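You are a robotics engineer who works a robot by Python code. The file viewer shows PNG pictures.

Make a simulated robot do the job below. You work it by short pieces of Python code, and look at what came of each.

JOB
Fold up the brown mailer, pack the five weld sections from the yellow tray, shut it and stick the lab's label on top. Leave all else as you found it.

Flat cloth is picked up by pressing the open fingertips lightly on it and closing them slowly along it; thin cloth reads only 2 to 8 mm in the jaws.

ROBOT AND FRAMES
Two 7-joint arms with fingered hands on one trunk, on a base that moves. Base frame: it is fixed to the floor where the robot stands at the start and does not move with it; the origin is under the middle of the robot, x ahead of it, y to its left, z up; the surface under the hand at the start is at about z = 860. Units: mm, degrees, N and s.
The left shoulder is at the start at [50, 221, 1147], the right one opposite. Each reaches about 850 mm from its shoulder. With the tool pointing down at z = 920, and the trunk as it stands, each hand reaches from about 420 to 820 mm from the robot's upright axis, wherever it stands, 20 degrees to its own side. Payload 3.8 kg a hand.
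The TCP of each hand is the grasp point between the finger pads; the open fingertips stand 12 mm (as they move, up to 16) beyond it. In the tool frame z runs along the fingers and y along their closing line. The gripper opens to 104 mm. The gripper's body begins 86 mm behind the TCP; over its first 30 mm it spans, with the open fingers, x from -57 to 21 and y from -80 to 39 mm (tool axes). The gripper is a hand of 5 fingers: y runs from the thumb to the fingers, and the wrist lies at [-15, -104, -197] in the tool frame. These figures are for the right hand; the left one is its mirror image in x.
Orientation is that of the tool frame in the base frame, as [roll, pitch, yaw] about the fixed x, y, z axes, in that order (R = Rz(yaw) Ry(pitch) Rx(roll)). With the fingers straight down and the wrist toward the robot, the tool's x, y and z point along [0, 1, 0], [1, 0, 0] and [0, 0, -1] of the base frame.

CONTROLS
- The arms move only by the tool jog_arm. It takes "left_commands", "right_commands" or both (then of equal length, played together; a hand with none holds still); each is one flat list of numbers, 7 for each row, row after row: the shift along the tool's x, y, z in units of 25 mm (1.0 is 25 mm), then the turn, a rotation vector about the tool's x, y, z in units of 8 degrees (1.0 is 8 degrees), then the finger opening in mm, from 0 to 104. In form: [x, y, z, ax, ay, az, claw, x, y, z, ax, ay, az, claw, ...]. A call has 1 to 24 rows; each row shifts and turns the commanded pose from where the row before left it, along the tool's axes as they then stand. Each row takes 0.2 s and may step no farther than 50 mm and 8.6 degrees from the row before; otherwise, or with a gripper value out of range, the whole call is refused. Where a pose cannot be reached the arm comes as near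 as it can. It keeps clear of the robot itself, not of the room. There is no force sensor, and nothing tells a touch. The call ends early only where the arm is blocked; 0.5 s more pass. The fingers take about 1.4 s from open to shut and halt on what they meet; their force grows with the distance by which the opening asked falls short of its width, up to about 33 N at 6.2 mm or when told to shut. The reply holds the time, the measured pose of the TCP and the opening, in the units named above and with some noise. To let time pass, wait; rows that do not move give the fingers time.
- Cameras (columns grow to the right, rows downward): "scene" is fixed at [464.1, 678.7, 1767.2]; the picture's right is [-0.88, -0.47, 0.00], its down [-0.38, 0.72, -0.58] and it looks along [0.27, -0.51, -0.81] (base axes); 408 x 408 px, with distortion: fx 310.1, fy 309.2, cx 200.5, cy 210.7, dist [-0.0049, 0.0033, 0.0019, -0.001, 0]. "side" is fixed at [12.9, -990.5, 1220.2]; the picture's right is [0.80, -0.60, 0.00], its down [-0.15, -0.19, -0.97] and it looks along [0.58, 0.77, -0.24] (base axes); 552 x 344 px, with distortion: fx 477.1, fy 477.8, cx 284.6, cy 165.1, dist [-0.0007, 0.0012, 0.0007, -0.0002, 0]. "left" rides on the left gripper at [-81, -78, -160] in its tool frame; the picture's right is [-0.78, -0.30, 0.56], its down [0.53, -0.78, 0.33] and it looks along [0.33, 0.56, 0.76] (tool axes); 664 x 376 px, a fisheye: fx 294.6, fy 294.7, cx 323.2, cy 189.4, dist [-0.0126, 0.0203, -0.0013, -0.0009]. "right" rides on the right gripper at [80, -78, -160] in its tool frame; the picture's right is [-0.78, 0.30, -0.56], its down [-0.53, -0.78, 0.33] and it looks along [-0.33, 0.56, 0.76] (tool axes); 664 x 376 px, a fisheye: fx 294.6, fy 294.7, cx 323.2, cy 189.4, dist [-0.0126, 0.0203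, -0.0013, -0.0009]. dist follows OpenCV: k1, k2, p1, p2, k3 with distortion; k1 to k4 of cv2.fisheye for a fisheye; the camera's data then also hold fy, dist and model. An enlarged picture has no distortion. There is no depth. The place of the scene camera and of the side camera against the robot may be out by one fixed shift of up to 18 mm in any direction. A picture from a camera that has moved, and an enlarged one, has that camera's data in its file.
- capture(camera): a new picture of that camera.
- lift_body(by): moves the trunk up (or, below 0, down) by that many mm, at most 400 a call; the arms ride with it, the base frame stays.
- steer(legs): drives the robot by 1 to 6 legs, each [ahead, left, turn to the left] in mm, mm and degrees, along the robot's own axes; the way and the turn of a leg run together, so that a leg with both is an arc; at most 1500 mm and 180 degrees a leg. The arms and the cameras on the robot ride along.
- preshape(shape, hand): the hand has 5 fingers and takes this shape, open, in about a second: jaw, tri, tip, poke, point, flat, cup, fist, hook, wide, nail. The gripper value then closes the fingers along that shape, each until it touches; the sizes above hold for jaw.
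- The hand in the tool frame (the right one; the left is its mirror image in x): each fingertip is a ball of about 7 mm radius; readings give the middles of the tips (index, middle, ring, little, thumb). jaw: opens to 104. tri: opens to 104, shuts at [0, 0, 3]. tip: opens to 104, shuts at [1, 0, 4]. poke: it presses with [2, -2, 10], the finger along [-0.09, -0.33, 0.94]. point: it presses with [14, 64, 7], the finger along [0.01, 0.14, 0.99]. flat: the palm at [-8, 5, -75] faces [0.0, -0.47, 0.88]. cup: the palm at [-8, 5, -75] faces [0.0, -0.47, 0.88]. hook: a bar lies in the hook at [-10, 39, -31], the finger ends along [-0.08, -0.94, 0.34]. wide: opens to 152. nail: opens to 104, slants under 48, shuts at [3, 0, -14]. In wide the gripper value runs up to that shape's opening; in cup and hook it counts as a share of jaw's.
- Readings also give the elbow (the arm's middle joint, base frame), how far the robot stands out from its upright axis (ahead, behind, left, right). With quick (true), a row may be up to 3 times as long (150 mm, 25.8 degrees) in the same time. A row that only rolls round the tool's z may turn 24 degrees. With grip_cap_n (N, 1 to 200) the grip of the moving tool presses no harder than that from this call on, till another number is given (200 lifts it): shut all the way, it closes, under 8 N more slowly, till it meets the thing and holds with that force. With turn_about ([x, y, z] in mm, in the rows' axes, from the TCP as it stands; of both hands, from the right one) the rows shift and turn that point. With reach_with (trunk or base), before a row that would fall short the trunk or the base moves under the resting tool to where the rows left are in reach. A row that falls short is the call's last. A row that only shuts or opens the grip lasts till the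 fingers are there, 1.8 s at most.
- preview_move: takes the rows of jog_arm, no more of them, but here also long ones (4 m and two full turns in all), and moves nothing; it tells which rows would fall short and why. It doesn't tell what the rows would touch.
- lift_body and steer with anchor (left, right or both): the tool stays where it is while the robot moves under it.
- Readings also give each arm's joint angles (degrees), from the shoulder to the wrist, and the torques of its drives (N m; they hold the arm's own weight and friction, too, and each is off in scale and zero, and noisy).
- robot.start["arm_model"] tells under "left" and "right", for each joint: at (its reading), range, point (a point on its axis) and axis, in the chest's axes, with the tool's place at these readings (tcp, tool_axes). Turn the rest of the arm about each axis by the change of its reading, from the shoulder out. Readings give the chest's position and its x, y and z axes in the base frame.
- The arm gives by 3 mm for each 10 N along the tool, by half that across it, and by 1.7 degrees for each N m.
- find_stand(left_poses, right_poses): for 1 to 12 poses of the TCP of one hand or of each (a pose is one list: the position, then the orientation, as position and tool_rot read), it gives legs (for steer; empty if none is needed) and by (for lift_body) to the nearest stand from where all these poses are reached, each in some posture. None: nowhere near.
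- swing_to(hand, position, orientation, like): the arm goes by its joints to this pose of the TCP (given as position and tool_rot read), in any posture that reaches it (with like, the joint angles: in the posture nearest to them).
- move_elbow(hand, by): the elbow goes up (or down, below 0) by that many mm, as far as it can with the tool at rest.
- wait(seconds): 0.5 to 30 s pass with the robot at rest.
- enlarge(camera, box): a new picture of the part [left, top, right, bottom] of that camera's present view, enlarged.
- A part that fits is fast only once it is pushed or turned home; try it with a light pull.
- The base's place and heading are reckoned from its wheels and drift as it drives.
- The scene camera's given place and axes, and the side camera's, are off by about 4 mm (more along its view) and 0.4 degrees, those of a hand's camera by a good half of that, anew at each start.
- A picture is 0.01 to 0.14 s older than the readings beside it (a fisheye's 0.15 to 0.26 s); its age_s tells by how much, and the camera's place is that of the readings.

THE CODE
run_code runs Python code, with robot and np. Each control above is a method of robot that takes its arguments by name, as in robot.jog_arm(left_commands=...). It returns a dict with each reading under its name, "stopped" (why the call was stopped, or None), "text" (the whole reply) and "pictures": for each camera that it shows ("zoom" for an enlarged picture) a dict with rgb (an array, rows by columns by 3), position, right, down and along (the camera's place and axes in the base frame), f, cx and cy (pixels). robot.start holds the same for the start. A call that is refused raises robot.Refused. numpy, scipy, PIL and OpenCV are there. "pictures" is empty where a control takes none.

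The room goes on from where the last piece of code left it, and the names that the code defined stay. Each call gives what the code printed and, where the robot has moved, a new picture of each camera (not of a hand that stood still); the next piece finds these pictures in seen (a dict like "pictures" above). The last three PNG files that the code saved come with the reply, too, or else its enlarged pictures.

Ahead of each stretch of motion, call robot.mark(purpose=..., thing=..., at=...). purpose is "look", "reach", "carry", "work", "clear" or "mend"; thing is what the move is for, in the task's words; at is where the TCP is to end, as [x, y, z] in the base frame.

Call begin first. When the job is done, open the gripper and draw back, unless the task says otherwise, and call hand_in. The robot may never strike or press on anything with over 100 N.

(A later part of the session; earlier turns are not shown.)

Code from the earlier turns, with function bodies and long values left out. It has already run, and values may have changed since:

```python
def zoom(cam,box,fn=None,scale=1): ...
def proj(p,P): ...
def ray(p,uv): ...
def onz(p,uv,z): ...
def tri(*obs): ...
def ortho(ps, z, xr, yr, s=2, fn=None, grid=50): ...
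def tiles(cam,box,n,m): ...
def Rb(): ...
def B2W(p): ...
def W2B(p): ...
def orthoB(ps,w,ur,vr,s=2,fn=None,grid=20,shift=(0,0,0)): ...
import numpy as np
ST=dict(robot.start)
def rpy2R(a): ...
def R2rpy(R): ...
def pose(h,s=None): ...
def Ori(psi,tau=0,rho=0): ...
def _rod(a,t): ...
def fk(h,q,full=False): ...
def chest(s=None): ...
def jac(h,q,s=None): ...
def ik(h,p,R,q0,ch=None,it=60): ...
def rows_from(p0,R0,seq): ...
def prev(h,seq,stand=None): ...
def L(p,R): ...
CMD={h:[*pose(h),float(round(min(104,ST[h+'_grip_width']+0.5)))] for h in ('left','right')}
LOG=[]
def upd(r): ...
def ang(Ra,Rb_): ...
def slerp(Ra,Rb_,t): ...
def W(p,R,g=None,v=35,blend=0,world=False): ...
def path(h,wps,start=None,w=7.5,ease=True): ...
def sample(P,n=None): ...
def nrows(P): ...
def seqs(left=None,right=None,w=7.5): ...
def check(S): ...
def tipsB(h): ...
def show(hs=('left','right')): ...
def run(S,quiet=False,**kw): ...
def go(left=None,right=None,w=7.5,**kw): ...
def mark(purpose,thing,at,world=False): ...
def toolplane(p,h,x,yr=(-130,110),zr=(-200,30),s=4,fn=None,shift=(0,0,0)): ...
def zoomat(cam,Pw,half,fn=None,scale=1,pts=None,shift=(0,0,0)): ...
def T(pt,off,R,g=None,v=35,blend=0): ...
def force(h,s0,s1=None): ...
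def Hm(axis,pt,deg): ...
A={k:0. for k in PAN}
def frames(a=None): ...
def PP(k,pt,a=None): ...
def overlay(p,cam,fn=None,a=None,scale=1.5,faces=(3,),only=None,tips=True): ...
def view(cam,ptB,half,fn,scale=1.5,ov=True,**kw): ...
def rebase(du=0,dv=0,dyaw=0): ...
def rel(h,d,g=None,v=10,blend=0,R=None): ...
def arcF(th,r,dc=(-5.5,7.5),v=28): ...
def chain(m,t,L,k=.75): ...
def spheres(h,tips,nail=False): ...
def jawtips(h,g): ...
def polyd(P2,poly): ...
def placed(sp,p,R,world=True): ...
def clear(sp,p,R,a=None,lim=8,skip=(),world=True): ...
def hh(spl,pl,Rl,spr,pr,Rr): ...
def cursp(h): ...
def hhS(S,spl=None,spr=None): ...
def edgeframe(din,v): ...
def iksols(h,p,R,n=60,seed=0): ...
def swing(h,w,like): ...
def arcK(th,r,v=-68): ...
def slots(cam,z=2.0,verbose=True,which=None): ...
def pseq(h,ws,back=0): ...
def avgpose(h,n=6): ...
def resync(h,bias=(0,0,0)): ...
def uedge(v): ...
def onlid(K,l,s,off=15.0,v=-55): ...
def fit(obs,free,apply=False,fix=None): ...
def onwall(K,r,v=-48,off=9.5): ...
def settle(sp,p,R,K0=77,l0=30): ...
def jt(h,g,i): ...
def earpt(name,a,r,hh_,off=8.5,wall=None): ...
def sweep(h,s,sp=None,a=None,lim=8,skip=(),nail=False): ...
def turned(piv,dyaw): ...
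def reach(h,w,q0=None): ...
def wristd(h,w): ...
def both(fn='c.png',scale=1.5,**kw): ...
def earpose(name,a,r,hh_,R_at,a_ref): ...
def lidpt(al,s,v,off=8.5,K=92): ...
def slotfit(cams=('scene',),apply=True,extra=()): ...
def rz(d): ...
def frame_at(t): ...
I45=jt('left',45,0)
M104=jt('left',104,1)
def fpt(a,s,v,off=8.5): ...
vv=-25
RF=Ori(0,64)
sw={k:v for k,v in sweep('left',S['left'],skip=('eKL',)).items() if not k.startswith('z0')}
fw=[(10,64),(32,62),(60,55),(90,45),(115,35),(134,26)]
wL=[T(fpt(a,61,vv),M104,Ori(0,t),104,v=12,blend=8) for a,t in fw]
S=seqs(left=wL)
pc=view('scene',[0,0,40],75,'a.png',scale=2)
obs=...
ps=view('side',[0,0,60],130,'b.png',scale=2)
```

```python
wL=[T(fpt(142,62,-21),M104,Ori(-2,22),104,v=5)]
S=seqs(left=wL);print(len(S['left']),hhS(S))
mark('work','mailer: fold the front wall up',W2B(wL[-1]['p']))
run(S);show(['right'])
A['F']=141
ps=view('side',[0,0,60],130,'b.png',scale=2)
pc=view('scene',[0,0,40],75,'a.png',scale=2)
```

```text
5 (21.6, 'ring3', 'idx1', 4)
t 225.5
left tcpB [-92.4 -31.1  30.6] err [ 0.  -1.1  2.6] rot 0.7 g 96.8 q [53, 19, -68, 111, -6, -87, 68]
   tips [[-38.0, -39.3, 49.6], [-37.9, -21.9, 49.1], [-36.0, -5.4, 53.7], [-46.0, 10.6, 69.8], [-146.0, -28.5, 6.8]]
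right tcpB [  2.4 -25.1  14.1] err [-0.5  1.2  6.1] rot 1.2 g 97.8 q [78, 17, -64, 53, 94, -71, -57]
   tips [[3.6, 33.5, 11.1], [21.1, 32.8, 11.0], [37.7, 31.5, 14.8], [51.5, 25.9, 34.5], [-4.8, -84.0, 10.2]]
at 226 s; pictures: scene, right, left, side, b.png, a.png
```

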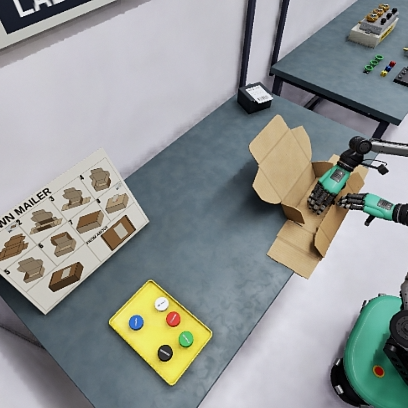

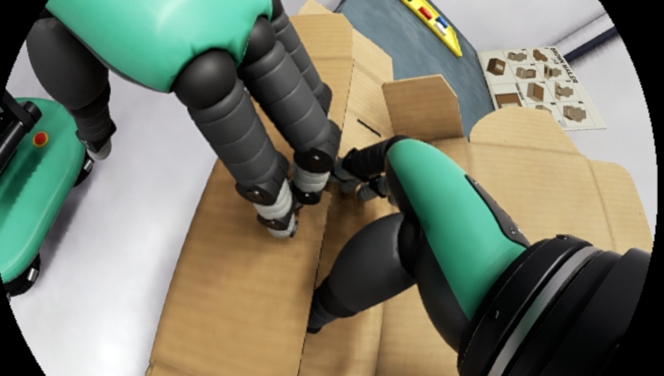

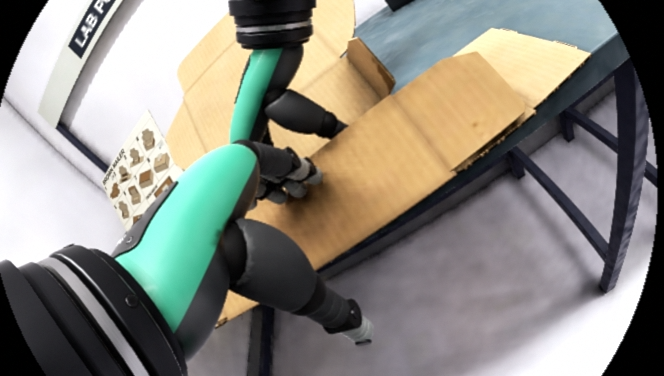

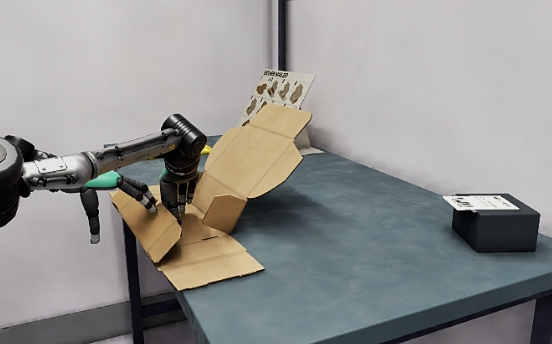

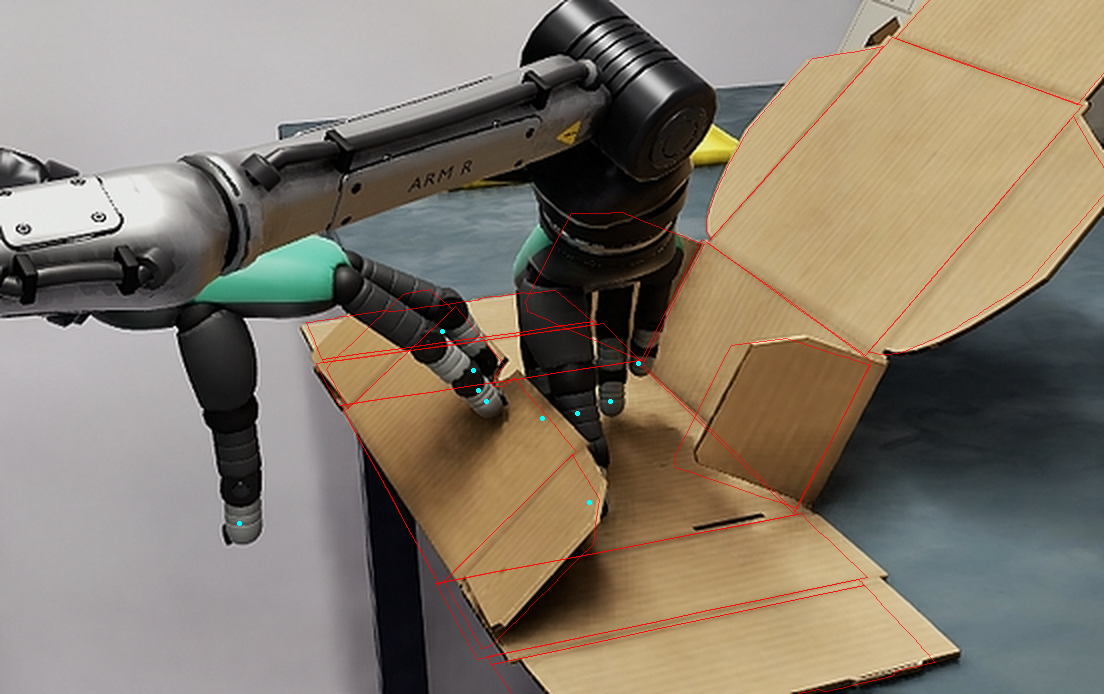

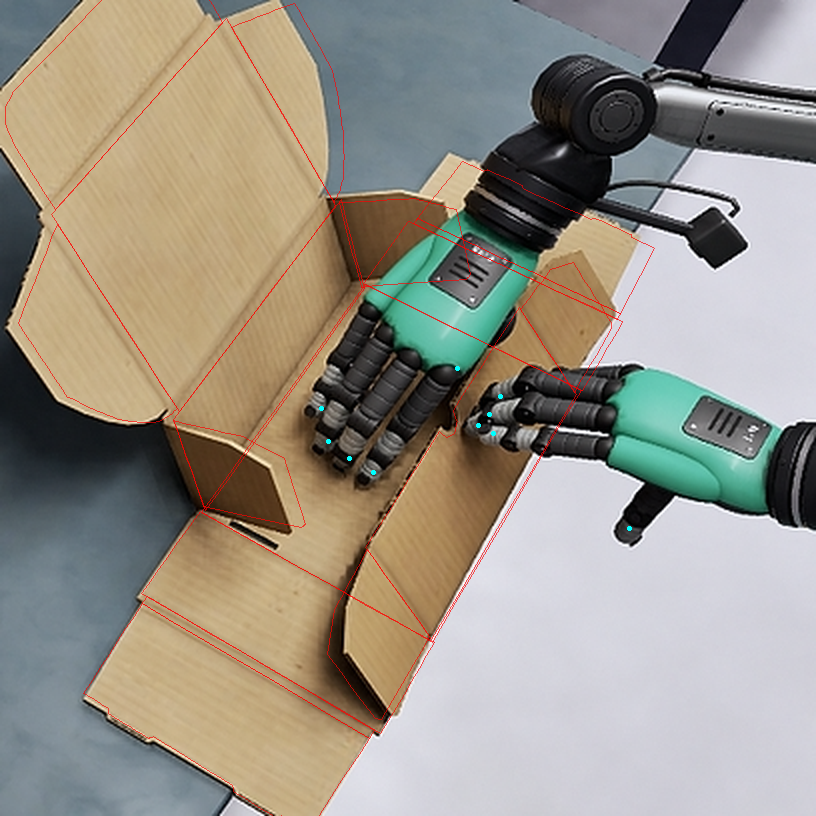

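```python
upd(robot.wait(seconds=15))
pc2=view('scene',[0,0,40],75,'a.png',scale=2,ov=False);ps2=view('side',[0,0,60],130,'b.png',scale=2,ov=False)
obs=[(pc,'scene',(254,535),2,'base',[42,116.9,2]),(pc,'scene',(449,153),2,'iR',[73.7,-284.6,3]),(pc,'scene',(84,698),2,'iL',[73.7,284.6,3]),(ps,'side',(728,522),2,'base',[42,-116.9,2]),(ps,'side',(959,655),2,'iR',[73.7,-284.6,3]),(ps,'side',(517,374),2,'F',[-157,-10.5,1.5]),(ps,'side',(886,358),2,'K',[156.7,-120.5,1.5])]
fit(obs,['du','dv','dyaw','F','K'],apply=True)
ps=view('side',[0,0,60],130,'b.png',scale=2);pc=view('scene',[0,0,40],75,'a.png',scale=2)
print([round(uedge(v)) for v in(-280,0,280)]);show()
```

```text
{'du': 4.3, 'dv': -0.0, 'dyaw': 1.3, 'F': 139.4, 'K': 59.3} res px [1, 0, 0, 4, 2, -1, 0, 1, 0, 0, 2, -3, 0, 0]
{'o': array([ 384.90385507, -110.59321081,  860.        ]), 'yaw': np.float64(-8.101919210583183)}
[-65, -48, -30]
left tcpB [-96.3 -30.1  29.1] err [ 1.1 -2.3  1.1] rot 0.7 g 96.8 q [53, 19, -68, 111, -6, -87, 68]
   tips [[-42.1, -39.4, 48.1], [-39.9, -22.1, 47.4], [-39.4, -5.7, 52.2], [-49.0, 10.6, 68.3], [-149.9, -26.3, 5.3]]
right tcpB [ -2.1 -25.1  14.1] err [-0.   1.2  6.1] rot 1.2 g 93.2 q [78, 17, -64, 53, 94, -71, -58]
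   tips [[0.2, 33.5, 11.3], [17.6, 32.4, 11.2], [34.2, 30.8, 14.9], [47.9, 25.0, 34.5], [-11.4, -79.0, 12.1]]
at 245 s; pictures: scene, right, side, b.png, a.png
```

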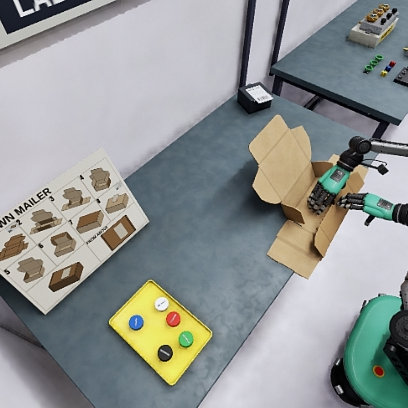

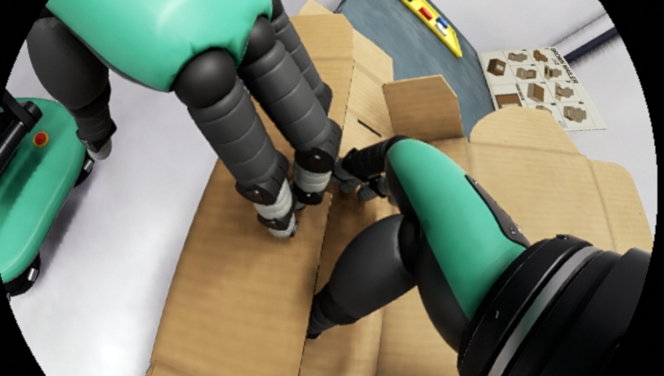

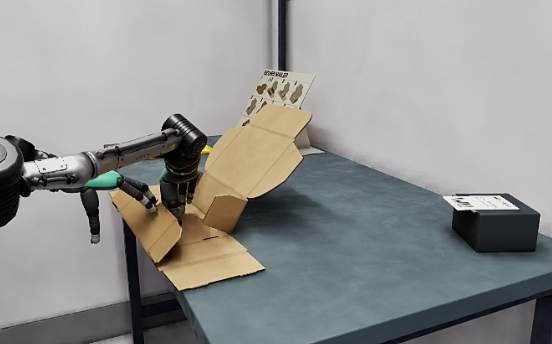

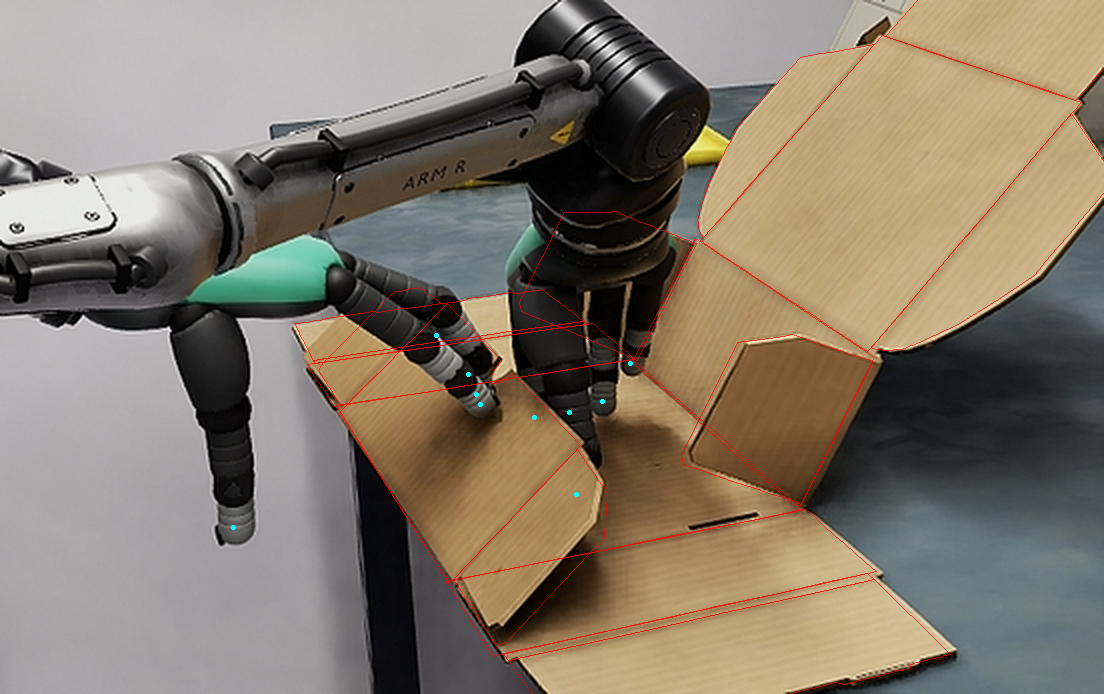

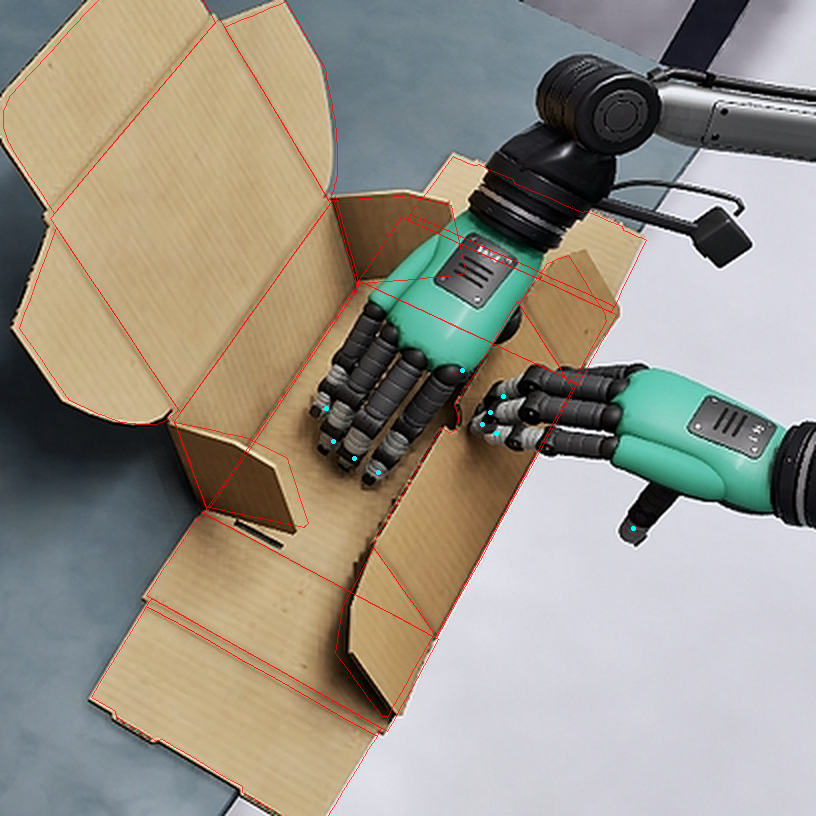

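```python
I104=jt('left',104,0)
pe=earpt('eFL',-6,56,34,wall=85)+[-12,0,0];print(pe)
wL=[T(fpt(112,62,-15),M104,Ori(-2,24),104,v=14,blend=10),T(fpt(80,60,15)+[-8,0,0],M104,Ori(-2,22),104,v=22,blend=20),T([-120,130,45],I104,Ori(0,14),104,v=38,blend=25),T(pe,I104,Ori(0,10),104,v=20)]
S=seqs(left=wL);sw={k:v for k,v in sweep('left',S['left'][5:],a={'F':78,'eFL':-6}).items() if not k.startswith('z0')};print(len(S['left']),sw,hhS(S));check(S)
if min([v[0] for v in sw.values()]+[9])>0:
    mark('reach','mailer: left front ear',W2B(wL[-1]['p']))
    run(S);show(['right'])
    A.update(F=85,eFL=-3,eFR=-3)
    ps=view('side',[0,0,60],130,'b.png',scale=2)
    pc=view('scene',[0,0,40],75,'a.png',scale=2)
    slots('left');slots('right')
```

```text
[-108.71588274  175.3047342    34.1236799 ]
11 {'eFL:ring3': (7.2, 4), 'eFL:idx3': (7.4, 5), 'eFL:mid3': (5.7, 5)} (26.6, 'ring3', 'idx1', 0)
left 11 rows: every row is in reach
t 249.5
left tcpB [-164.8  180.5   27.3] err [ 2.6 -0.8  0.5] rot 0.2 g 97.2 q [39, 62, -49, 139, 21, -80, 68]
   tips [[-107.2, 174.4, 33.8], [-106.1, 192.6, 33.5], [-105.7, 208.3, 37.5], [-112.4, 224.1, 55.5], [-222.4, 181.0, 15.9]]
right tcpB [ -2.1 -24.8  14. ] err [-0.1  1.5  6. ] rot 1.3 g 97.0 q [78, 17, -64, 53, 94, -71, -58]
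   tips [[0.1, 33.8, 11.3], [17.6, 32.7, 11.2], [34.2, 31.1, 14.9], [47.9, 25.2, 34.5], [-10.3, -82.3, 11.0]]
left {}
right {(42, 116.9): (np.float64(-2.9), np.float64(-1.2)), (-42, 116.9): (np.float64(-1.5), np.float64(-2.1)), (-42, -116.9): (np.float64(1.1), np.float64(-1.0))}
at 251 s; pictures: scene, right, left, side, b.png, a.png
```

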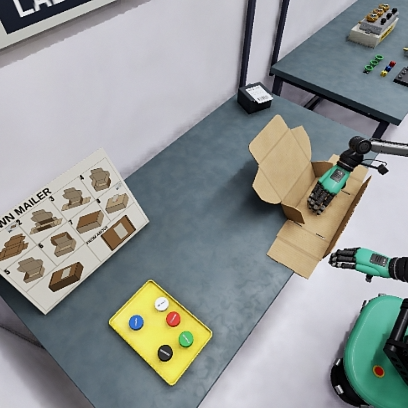

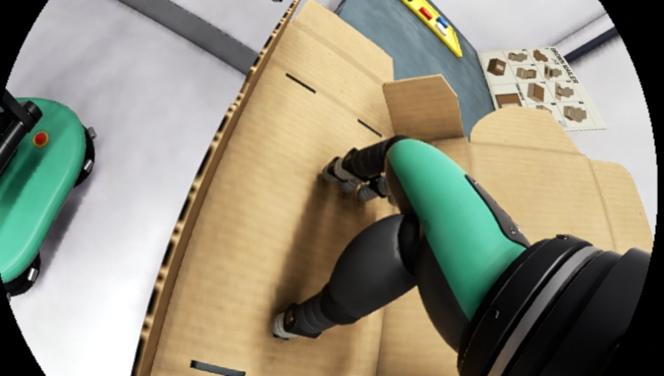

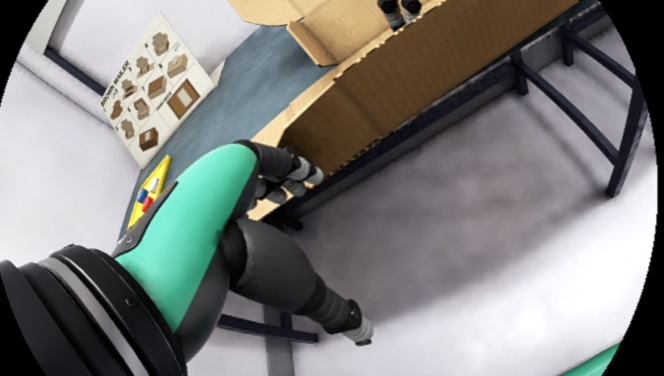

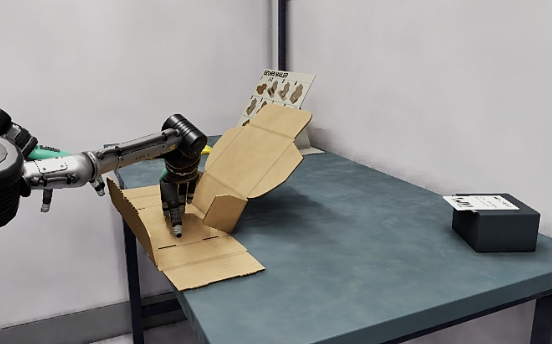

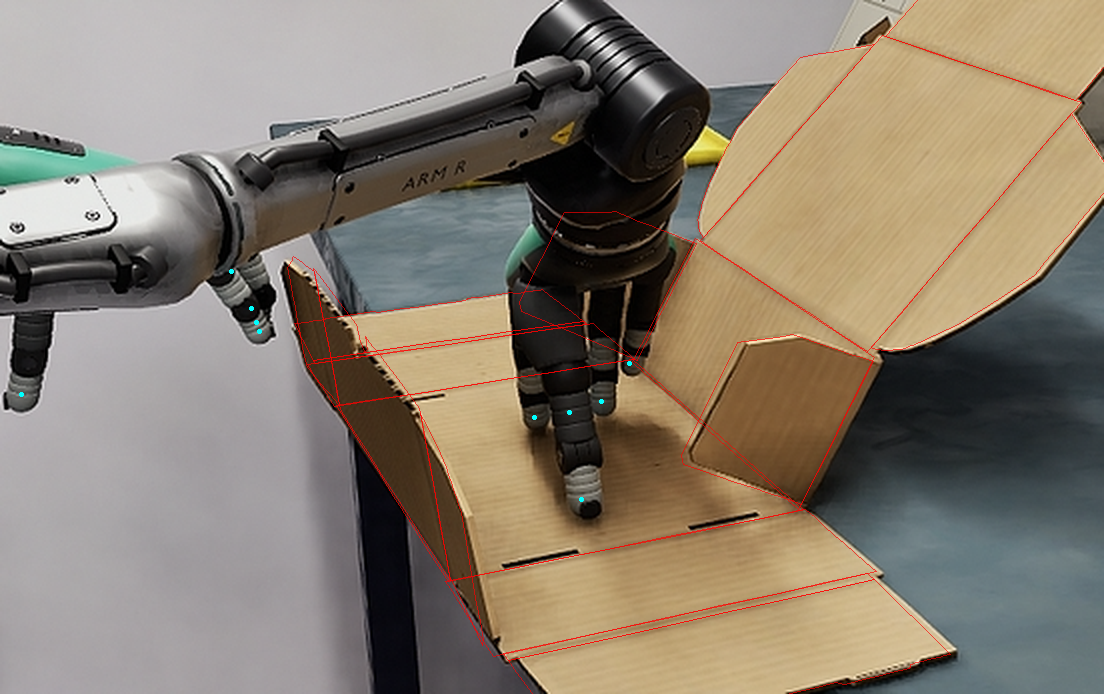

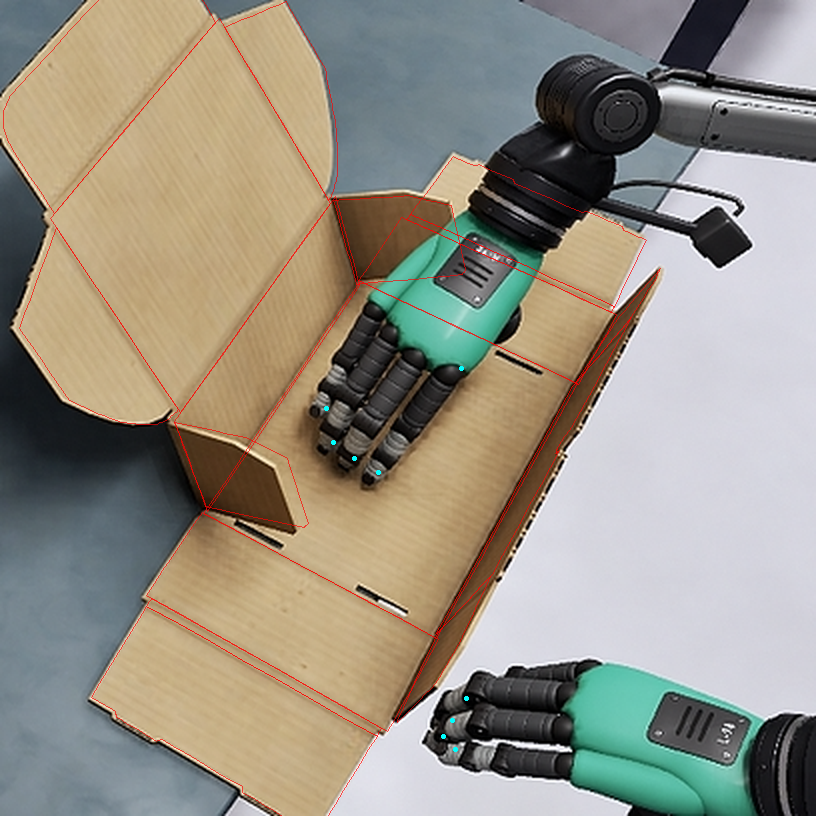

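```python
A.update(F=84,eFL=-2,eFR=-2)
ef=[(5,104,10),(25,104,9),(50,100,8),(75,92,6),(100,76,4),(122,58,2),(136,46,0),(147,36,0)]
wL=[T(earpt('eFL',a,58,36,wall=90),jt('left',g,0),Ori(-4,t),g,v=14,blend=8) for a,g,t in ef]
for (a,g,t),w in zip(ef,wL):
    sp=spheres('left',jawtips('left',g))
    print(a,{k:v for k,v in clear(sp,w['p'],w['R'],a={'eFL':a,'F':90},lim=6).items()},hh(sp,w['p'],w['R'],cursp('right'),*pose('right')))
S=seqs(left=wL);check(S)
```

```text
5 {'eFL:idx3': 0.0, 'eFL:mid3': 0.1} (155.4, 'idx3', 'idx3')
25 {'eFL:idx3': 0.0, 'eFL:mid3': 5.9} (144.3, 'idx3', 'idx3')
50 {'eFL:idx2': 3.3, 'eFL:idx3': 0.0} (125.2, 'idx3', 'idx3')
75 {'eFL:idx1': 2.4, 'eFL:idx2': -0.8, 'eFL:idx3': -0.8} (101.9, 'idx3', 'idx3')
100 {'eFL:idx1': 2.4, 'eFL:idx2': -2.2, 'eFL:idx3': -1.4} (77.4, 'idx3', 'idx3')
122 {'eFL:idx2': 1.0, 'eFL:idx3': -0.0} (59.2, 'idx3', 'idx3')
136 {'F:th3': 5.0, 'eFL:idx2': 4.9, 'eFL:idx3': -0.0} (50.7, 'idx3', 'idx2')
147 {'F:th2': 5.7, 'F:th3': 2.7, 'eFL:idx3': -0.0} (45.8, 'idx2', 'idx2')
left 14 rows: every row is in reach
at 253 s; pictures: scene, side
```

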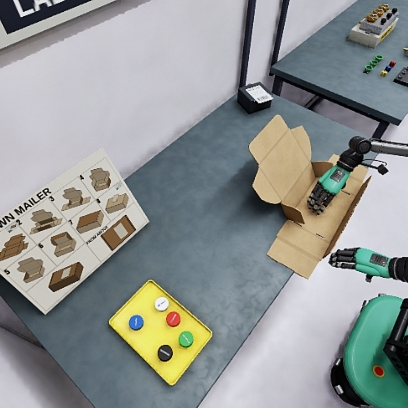

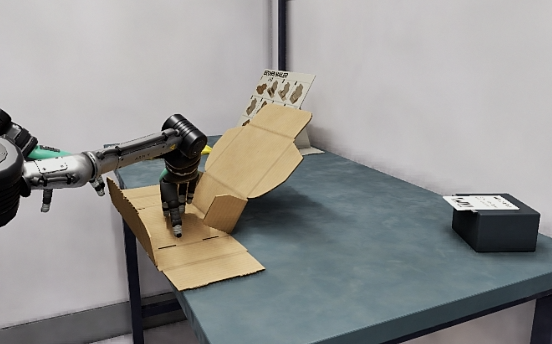

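```python
ef=[(5,104,10),(25,100,9),(50,90,8),(75,76,6),(100,60,4),(122,50,2),(136,41,0),(146,33,0)]
wL=[T(earpt('eFL',a,58,36,wall=90),jt('left',g,0),Ori(-4,t),g,v=12,blend=8) for a,g,t in ef]
mark('work','mailer: fold the left front ear in',W2B(wL[-1]['p']))
run(seqs(left=wL));show(['right'])
upd(robot.wait(seconds=3))
A.update(F=90,eFL=146)
pc=view('scene',[0,0,40],75,'a.png',scale=2)
pl,pr=both()
slots('right');slots('side')
```

```text
t 257.2
left tcpB [-63.8  85.6  39.8] err [-0.8  0.8 -1.4] rot 0.2 g 33.7 q [60, 32, -54, 106, 32, -88, 52]
   tips [[-46.1, 79.0, 37.7], [-42.8, 95.3, 37.5], [-36.9, 112.1, 39.5], [-35.0, 127.0, 51.0], [-77.7, 87.4, 40.1]]
right tcpB [ -2.  -24.8  14. ] err [0.  1.4 6. ] rot 1.3 g 97.1 q [78, 17, -64, 53, 94, -71, -58]
   tips [[0.3, 33.7, 11.3], [18.3, 33.1, 11.9], [34.3, 31.0, 14.9], [48.0, 25.1, 34.5], [-10.2, -82.4, 11.0]]
right {(-42, -116.9): (np.float64(4.6), np.float64(-0.2))}
side {(42, -116.9): (np.float64(5.7), np.float64(-2.6)), (-42, -116.9): (np.float64(6.6), np.float64(0.0))}
at 260 s; pictures: scene, left, side, a.png, c.png
```

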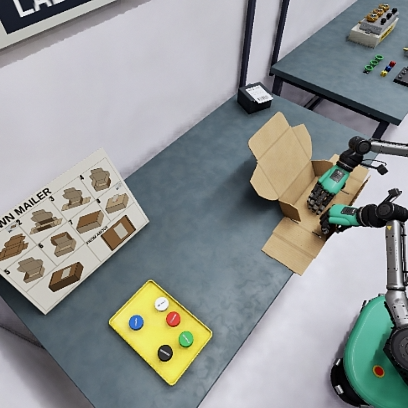

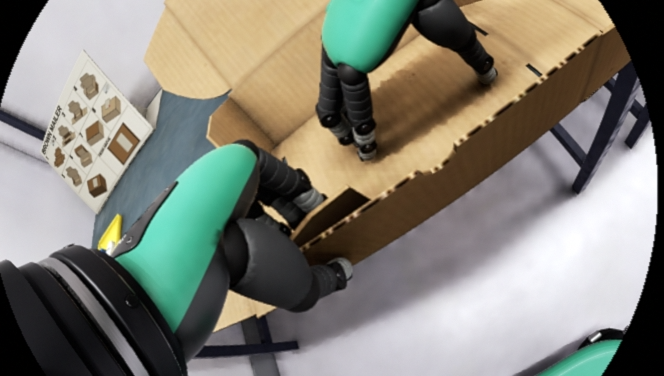

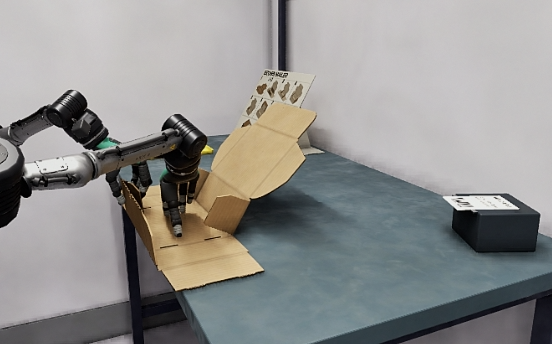

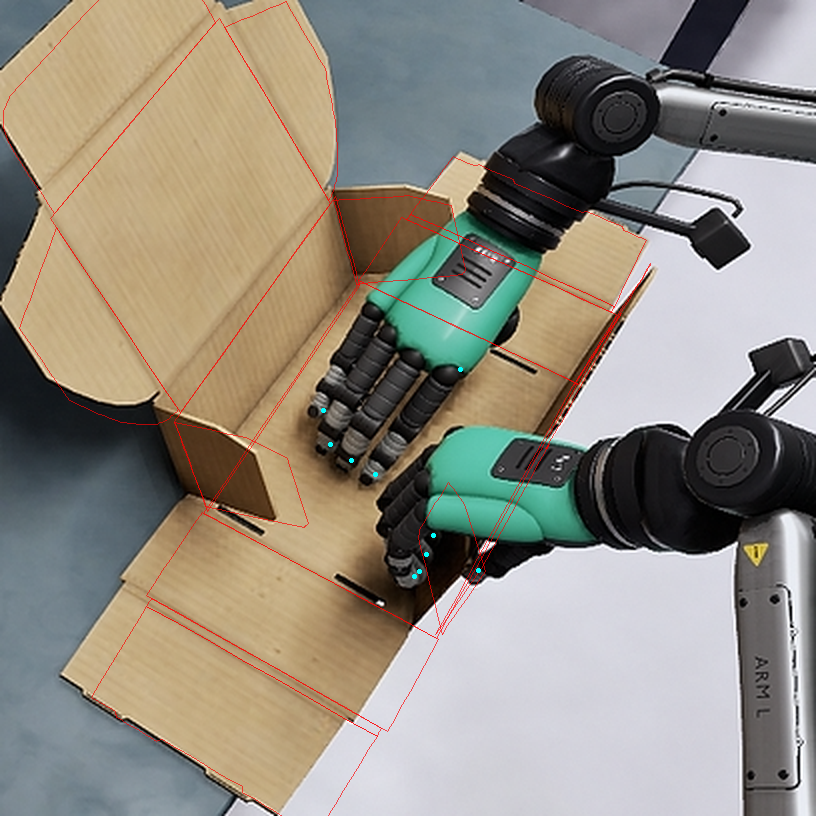

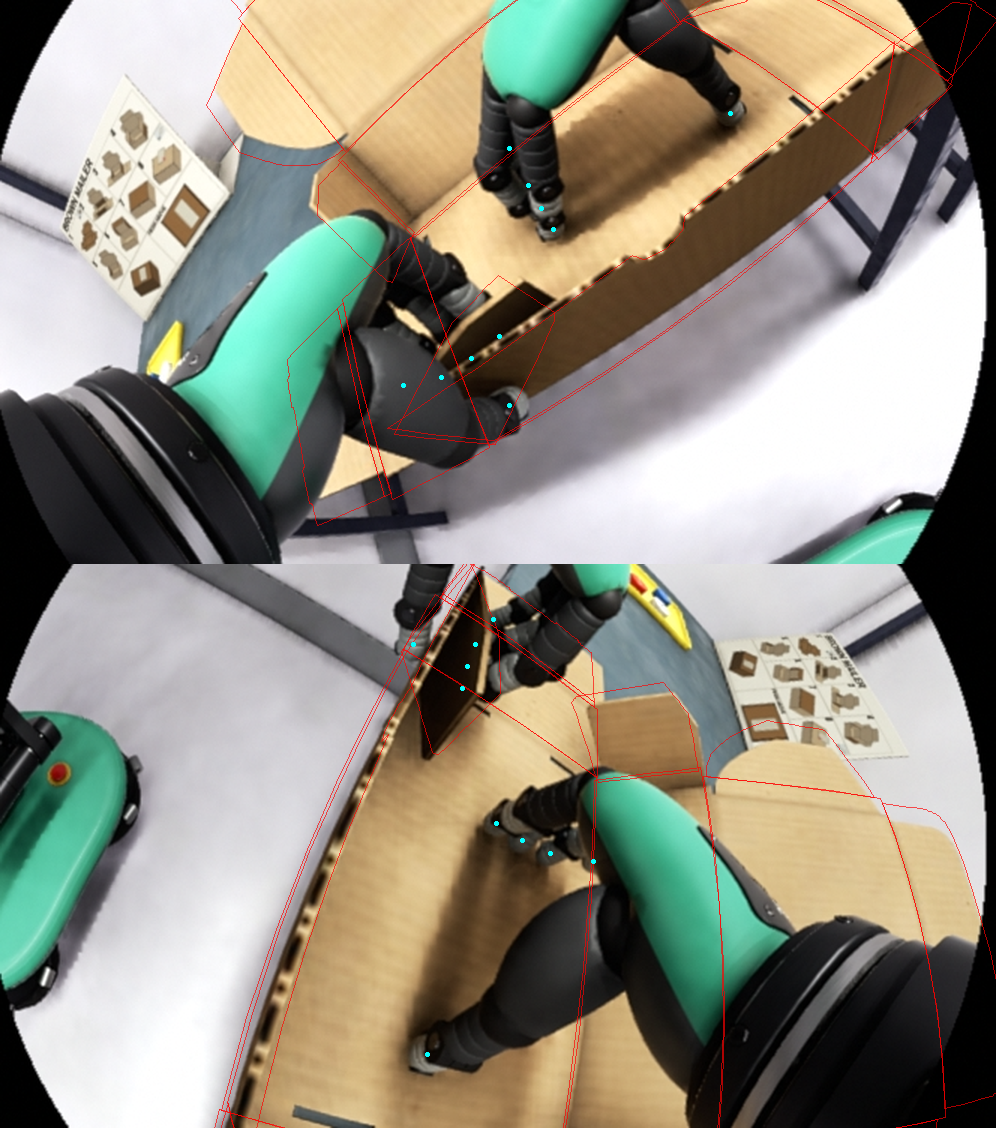

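```python
print(np.array(ST['left_fingertips']),ST['left_grip_width'],CMD['left'][2])
print(LOG[-1][:1500])
ps=view('side',[0,0,60],130,'b.png',scale=2,ov=False)
ex=[]
obs=[(pc,'scene',(241,520),2,'base',[42,116.9,2]),(pc,'scene',(359,590),2,'base',[-42,116.9,2]),(pc,'scene',(514,360),2,'base',[-42,-116.9,2]),(pc,'scene',(62,678),2,'iL',[73.7,284.6,3]),(pc,'scene',(648,241),2,'iR',[-73.7,-284.6,3])]
fit(obs,['du','dv','dyaw'],apply=True)
slots('side');slots('right')
print([round(uedge(v)) for v in(-280,0,280)]);show()
A['eFL']=158
pl,pr=both()
```

```text
[[ -5.9  15.    4.3]
 [ 10.6  12.2   3. ]
 [ 27.5   9.5  -0.6]
 [ 41.8   9.9 -12. ]
 [  0.5 -17.4   3.3]] 14.4 33.0
t: 257.2
left_position: [333.8, -16.9, 899.8]
left_tool_rot: [-179.8, 0.0, 77.8]
left_grip_width: 33.7
left_shape: jaw
left_fingertips: [[-5.3, 18.1, 2.0], [11.2, 20.3, 2.2], [28.4, 24.9, 0.2], [43.4, 25.7, -11.3], [0.8, -14.0, -0.3]]
left_joint angles: [60.0, 32.0, -54.1, 106.3, 31.6, -87.7, 52.3]
left_joint torques: [15.53, -1.02, 5.82, 2.7, -1.32, 1.14, 0.2]
left_elbow: [99.1, 305.7, 1001.0]
right_position: [379.4, -134.9, 874.0]
right_tool_rot: [178.7, 0.3, 163.9]
right_grip_width: 97.1
right_shape: jaw
right_fingertips: [[5.9, 58.2, 4.0], [-12.1, 60.1, 3.5], [-28.2, 60.4, 0.6], [-42.7, 56.9, -19.0], [0.1, -58.2, 1.7]]
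right_joint angles: [78.1, 17.2, -64.0, 53.3, 94.2, -70.9, -57.5]
right_joint torques: [13.11, -0.31, 2.7, 2.61, -0.19, -0.55, -0.04]
right_elbow: [46.0, -334.9, 1059.5]
left joints allow a turn about the tool's z of: [160.0, -140.0]
trunk travel left (down, up): [-225.0, 231.0]
robot x, y, heading: [-220.4, 2.0, -10.4]
stands out: [681.0, 365.0, 431.0, 360.0]
chest position: [-212.5, -2.3, 1151.4]
chest axes: [[0.975, -0.1724, -0.14], [0.1741, 0.9847, -0.0001], [0.1378, -0.0243, 0.9902]]
{'du': 10.3, 'dv': -0.8, 'dyaw': -2.2} res px [1, 1, 2, 0, -2, 3, 1, -4, -2, 2]
{'o': array([ 394.98830261, -112.83685022,  860.        ]), 'yaw': np.float64(-10.301919210583183)}
side {(42, -116.9): (np.float64(-0.1), np.float64(-0.5)), (-42, -116.9): (np.float64(0.8), np.float64(-0.8))}
right {(-42, -116.9): (np.float64(-1.0), np.float64(-1.1))}
[-65, -58, -51]
left tcpB [-75.7  84.4  39.8] err [ 0.9  1.6 -1.4] rot 0.2 g 14.4 q [60, 32, -54, 106, 32, -88, 52]
   tips [[-60.9, 78.0, 35.5], [-63.2, 94.5, 36.8], [-65.3, 111.5, 40.3], [-64.4, 125.8, 51.7], [-93.1, 85.4, 36.5]]
right tcpB [-10.8 -22.8  12.7] err [0.6 3.1 4.7] rot 1.3 g 98.8 q [78, 17, -64, 53, 94, -71, -57]
   tips [[-10.4, 35.8, 9.9], [6.8, 35.3, 10.0], [23.7, 34.3, 13.6], [37.5, 28.9, 33.2], [-17.0, -81.4, 10.2]]
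at 260 s; pictures: b.png, c.png
```

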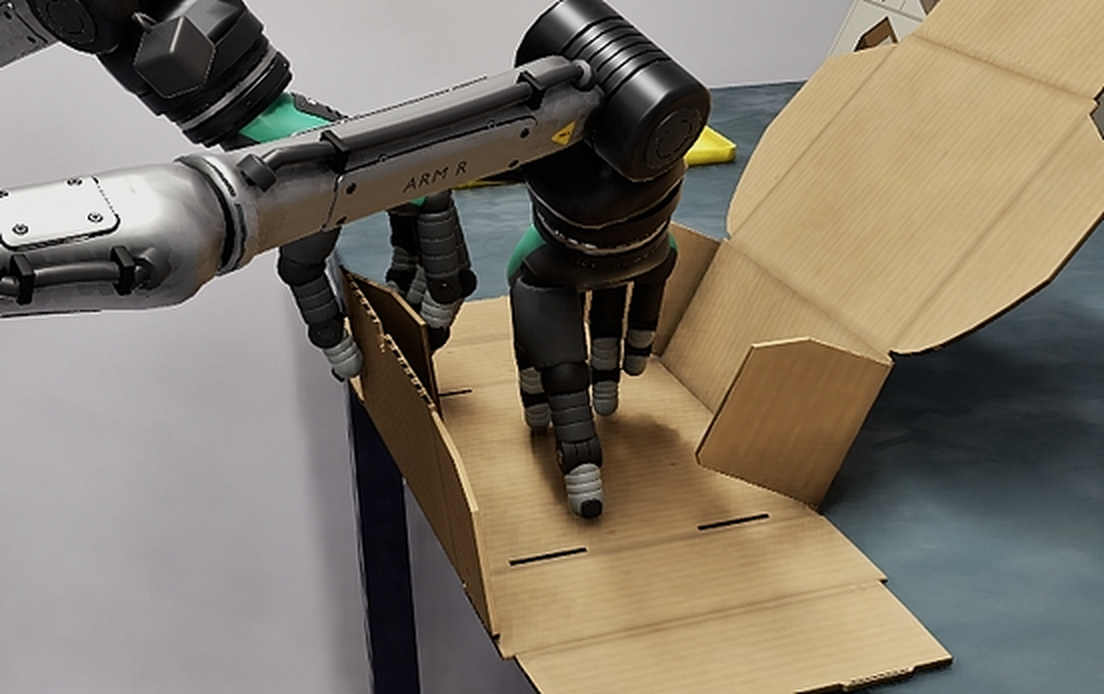

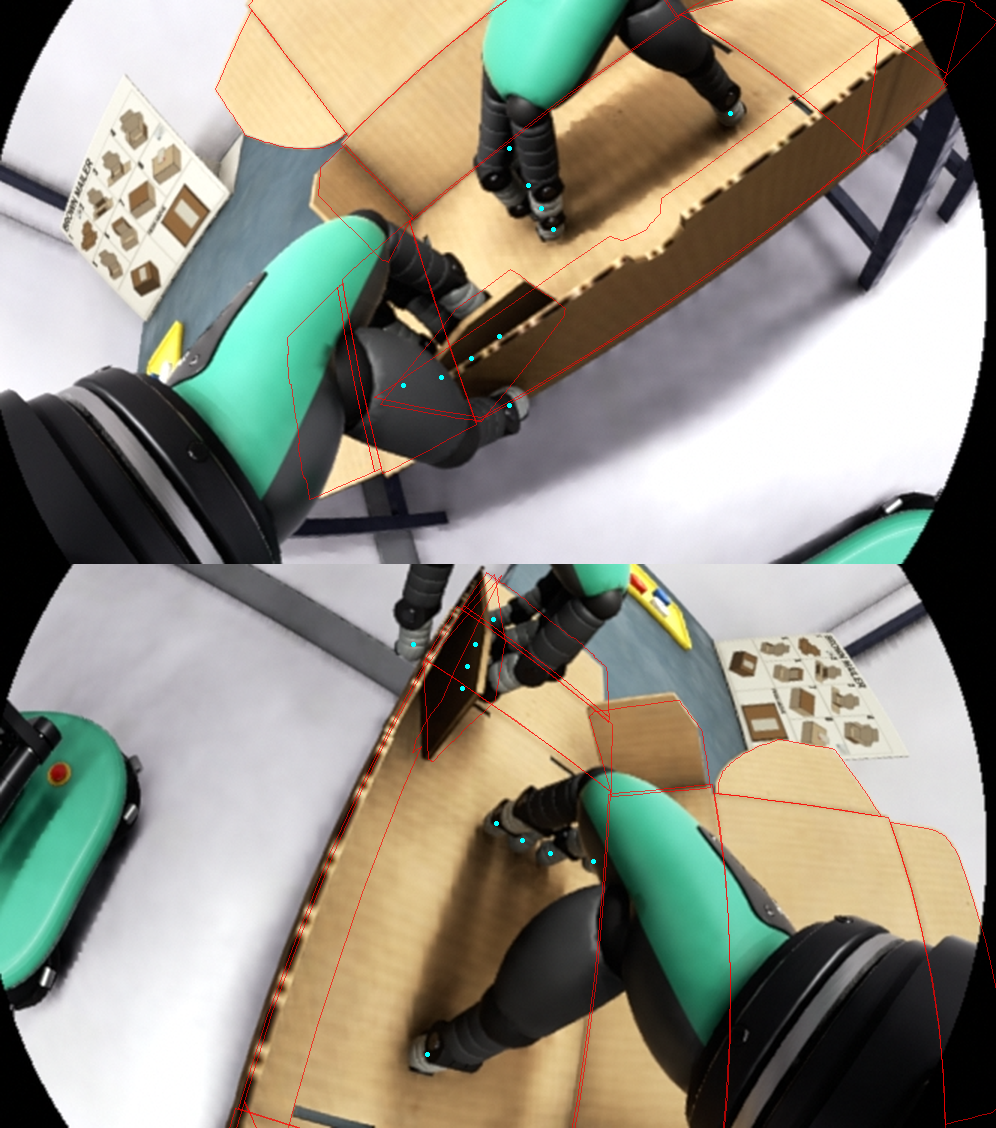

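```python
A.update(F=84,eFL=160)
d=np.array([-21,0,0.])
r0=W2B(CMD['right'][0]);print(r0)
sr=seqs(right=[W([r0[0],r0[1]-2,19],Rb().T@CMD['right'][1],104,v=7)])['right']
S1={'right':sr}
mark('carry','mailer: draw the blank back to the bench edge',W2B(CMD['left'][0])+d)
run(S1,quiet=True)
S2=seqs(left=[rel('left',d,v=6)],right=[W(np.array([6,-42,19])+d,Ori(87),104,v=6)])
run(S2,quiet=True)
rebase(-21,0,0)
mark('reach','mailer: hold the base down',[6,-42,12])
go(right=[W([6,-42,5.5],Ori(87),104,v=6)]);show(['left'])
slots('right');slotfit(('scene','side'))
print([round(uedge(v)) for v in(-280,0,280)])
pc=view('scene',[0,0,40],75,'a.png',scale=2)
```

```text
[-11.37215615 -25.90649755   8.        ]
{'o': array([ 374.3268426 , -109.08131161,  860.        ]), 'yaw': np.float64(-10.301919210583183)}
t 264.3
right tcpB [  7.7 -41.1  12.3] err [1.7 0.9 6.8] rot 1.4 g 98.1 q [78, 19, -65, 54, 97, -73, -61]
   tips [[5.0, 17.4, 9.6], [21.4, 16.1, 10.2], [39.2, 17.7, 13.4], [53.2, 13.0, 33.0], [4.5, -101.0, 8.7]]
left tcpB [-74.9  81.1  41.3] err [ 1.6 -1.6  0.1] rot 0.2 g 14.0 q [59, 33, -54, 111, 31, -90, 54]
   tips [[-60.1, 74.7, 37.0], [-62.4, 91.3, 38.2], [-64.6, 108.3, 41.8], [-63.8, 122.6, 53.1], [-92.3, 82.1, 38.0]]
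right {(42, 116.9): (np.float64(4.6), np.float64(-0.8)), (42, -116.9): (np.float64(11.7), np.float64(0.1)), (-42, -116.9): (np.float64(12.1), np.float64(-3.3))}
scene {(42, 116.9): (np.float64(6.4), np.float64(1.6)), (-42, 116.9): (np.float64(9.1), np.float64(-1.4)), (-42, -116.9): (np.float64(12.3), np.float64(-3.2))}
side {(42, -116.9): (np.float64(12.1), np.float64(1.1)), (-42, -116.9): (np.float64(12.6), np.float64(-2.4))}
slotfit [10.  -0.7] 1.28 res 1.7
{'o': array([ 384.02125231, -111.53304675,  860.        ]), 'yaw': np.float64(-9.024229142911777)}
[-60, -47, -34]
at 264 s; pictures: scene, right, left, side, a.png
```

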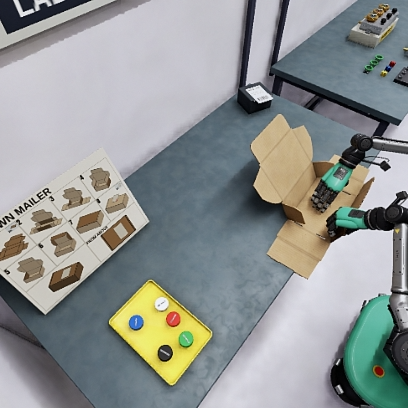

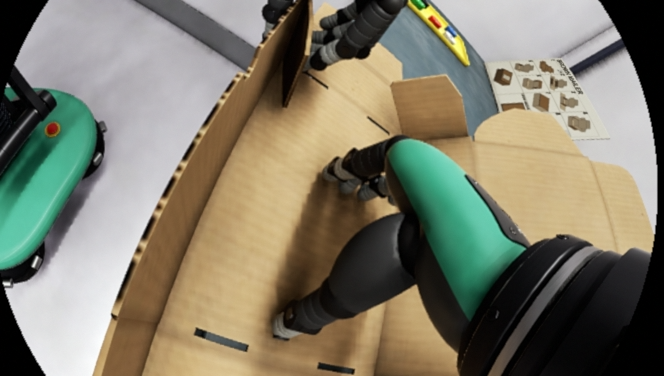

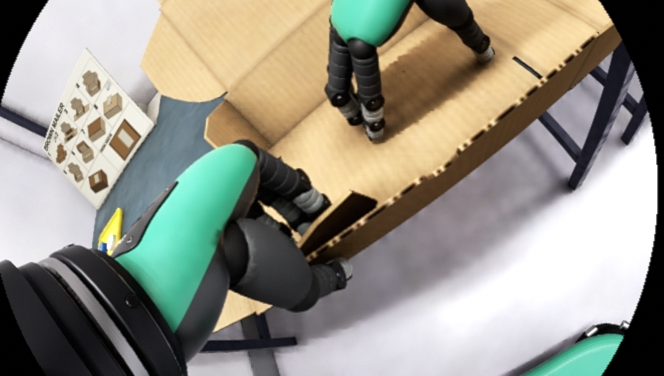

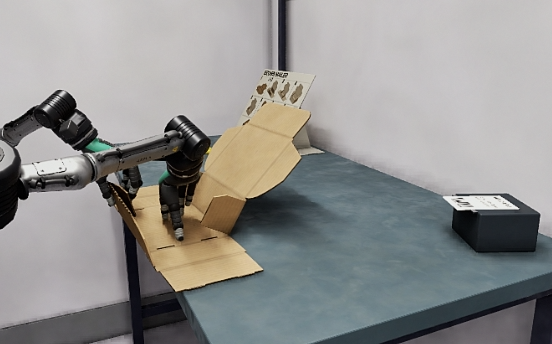

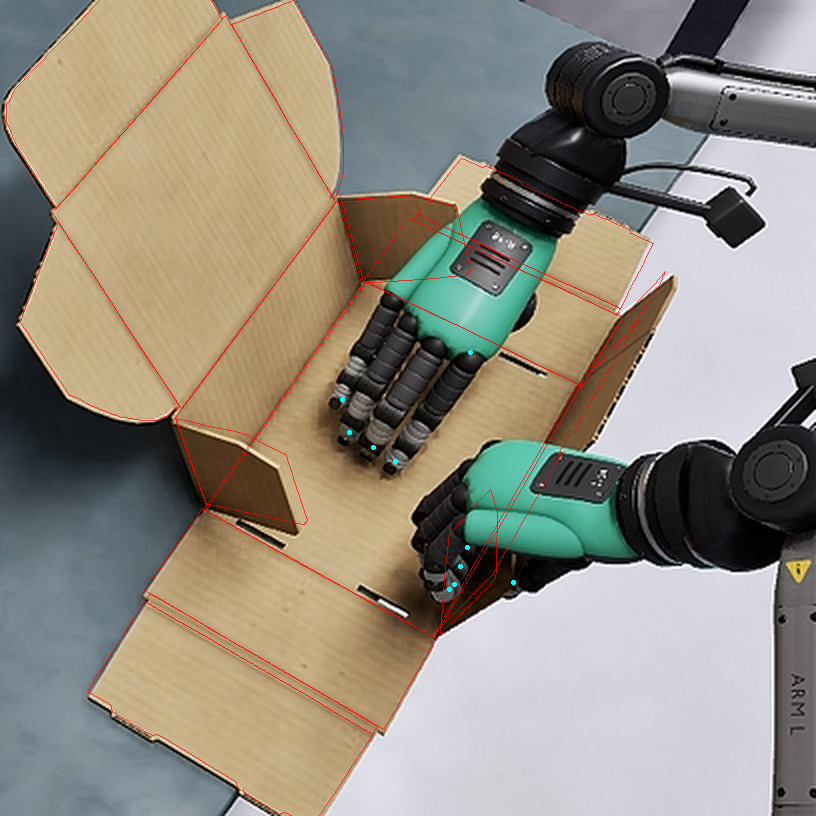

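```python
A.update(F=73,eFL=158,eKL=84)
ef=[(152,28,0,88),(140,38,0,93),(124,48,1,94),(105,58,2,94)]
wL=[T(earpt('eFL',a,58,38,wall=F),jt('left',g,0),Ori(-4,t),g,v=7,blend=5) for a,g,t,F in ef]
for (a,g,t,F),w in zip(ef,wL): print(a,clear(spheres('left',jawtips('left',g)),w['p'],w['R'],a={'eFL':a,'F':F},lim=6))
wL+=[T([-18,140,60],jt('left',66,0),Ori(-8,3),66,v=14,blend=12),T([-8,138,100],jt('left',66,0),Ori(-25,3,5),66,v=20,blend=20)]
RK=Ori(-85,0,22)
pk=PP('eKL',[79.5+38,120.5+54,1.5]);print(pk)
wL+=[W(pk+[-22,0,62],RK,46,v=22,blend=15),W(pk,RK,40,v=14)]
S=seqs(left=wL);print(len(S['left']),hhS(S,spl=spheres('left',jawtips('left',55))),wristd('left',wL[-1]));check(S)
print(sweep('left',S['left'][7:],a={'F':84,'eFL':92}))
```

```text
152 {'F:th2': 1.8, 'F:th3': -1.3, 'eFL:idx3': 0.0}
140 {'F:th2': 3.4, 'F:th3': -0.4, 'eFL:idx2': 5.4, 'eFL:idx3': 0.0}
124 {'F:th2': 3.9, 'F:th3': 0.4, 'eFL:idx2': 1.6, 'eFL:idx3': 0.0}
105 {'F:th3': 5.6, 'eFL:idx1': 6.0, 'eFL:idx2': -1.5, 'eFL:idx3': -0.7}
[ 52.72296769 126.14453702  61.59267628]
28 (57.4, 'idx3', 'idx2', 2) 548
left 28 rows: every row is in reach
{'F:th1': (1.5, 1), 'F:th2': (-5.6, 0), 'F:th3': (-3.9, 0), 'eFL:mid1': (0.6, 0), 'eFL:mid2': (-8.5, 0), 'eFL:mid3': (-8.0, 0), 'eFL:ring2': (6.5, 0), 'eFL:ring3': (6.8, 0), 'eFL:th1': (4.1, 1), 'eFL:th2': (-2.7, 1), 'eFL:th3': (-0.8, 1), 'eFL:idx1': (2.8, 2), 'eFL:idx2': (-7.1, 2), 'eFL:idx3': (-6.9, 2)}
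at 264 s; pictures: scene, side
```

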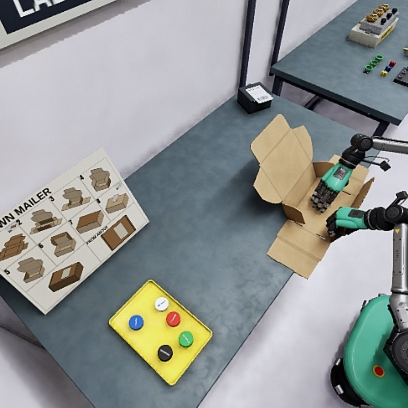

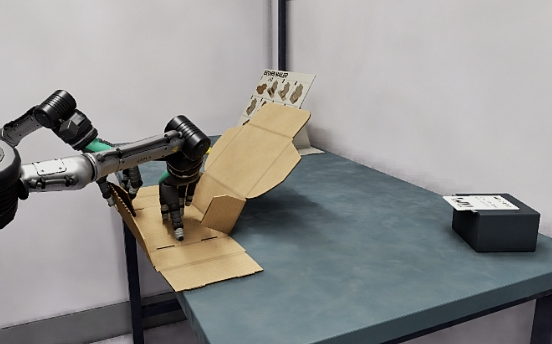

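```python
mark('work','mailer: set the front wall upright',W2B(wL[3]['p']))
run(seqs(left=wL[:4]),quiet=True);show(['left'])
mark('reach','mailer: left back ear',pk)
run(seqs(left=wL[4:7]))
A.update(F=84,eFL=92)
pc=view('scene',[0,0,40],75,'a.png',scale=2)
pl,pr=both()
```

```text
left tcpB [-52.2 122.3  36.6] err [ 2.1  0.  -0.9] rot 0.4 g 58.1 q [58, 37, -51, 107, 33, -83, 48]
   tips [[-17.1, 113.5, 34.4], [-15.3, 130.3, 33.9], [-13.5, 147.4, 38.3], [-11.7, 160.7, 49.6], [-88.7, 124.6, 33.0]]
t 271.2
left tcpB [ 33.1 124.7 122.3] err [ 2.4 -1.5 -1.3] rot 0.3 g 46.1 q [75, 31, -48, 75, 80, -74, -60]
   tips [[32.2, 94.8, 116.9], [47.2, 96.0, 122.8], [62.3, 95.9, 131.7], [70.0, 95.0, 149.0], [31.5, 155.0, 118.9]]
at 272 s; pictures: scene, right, left, side, a.png, c.png
```

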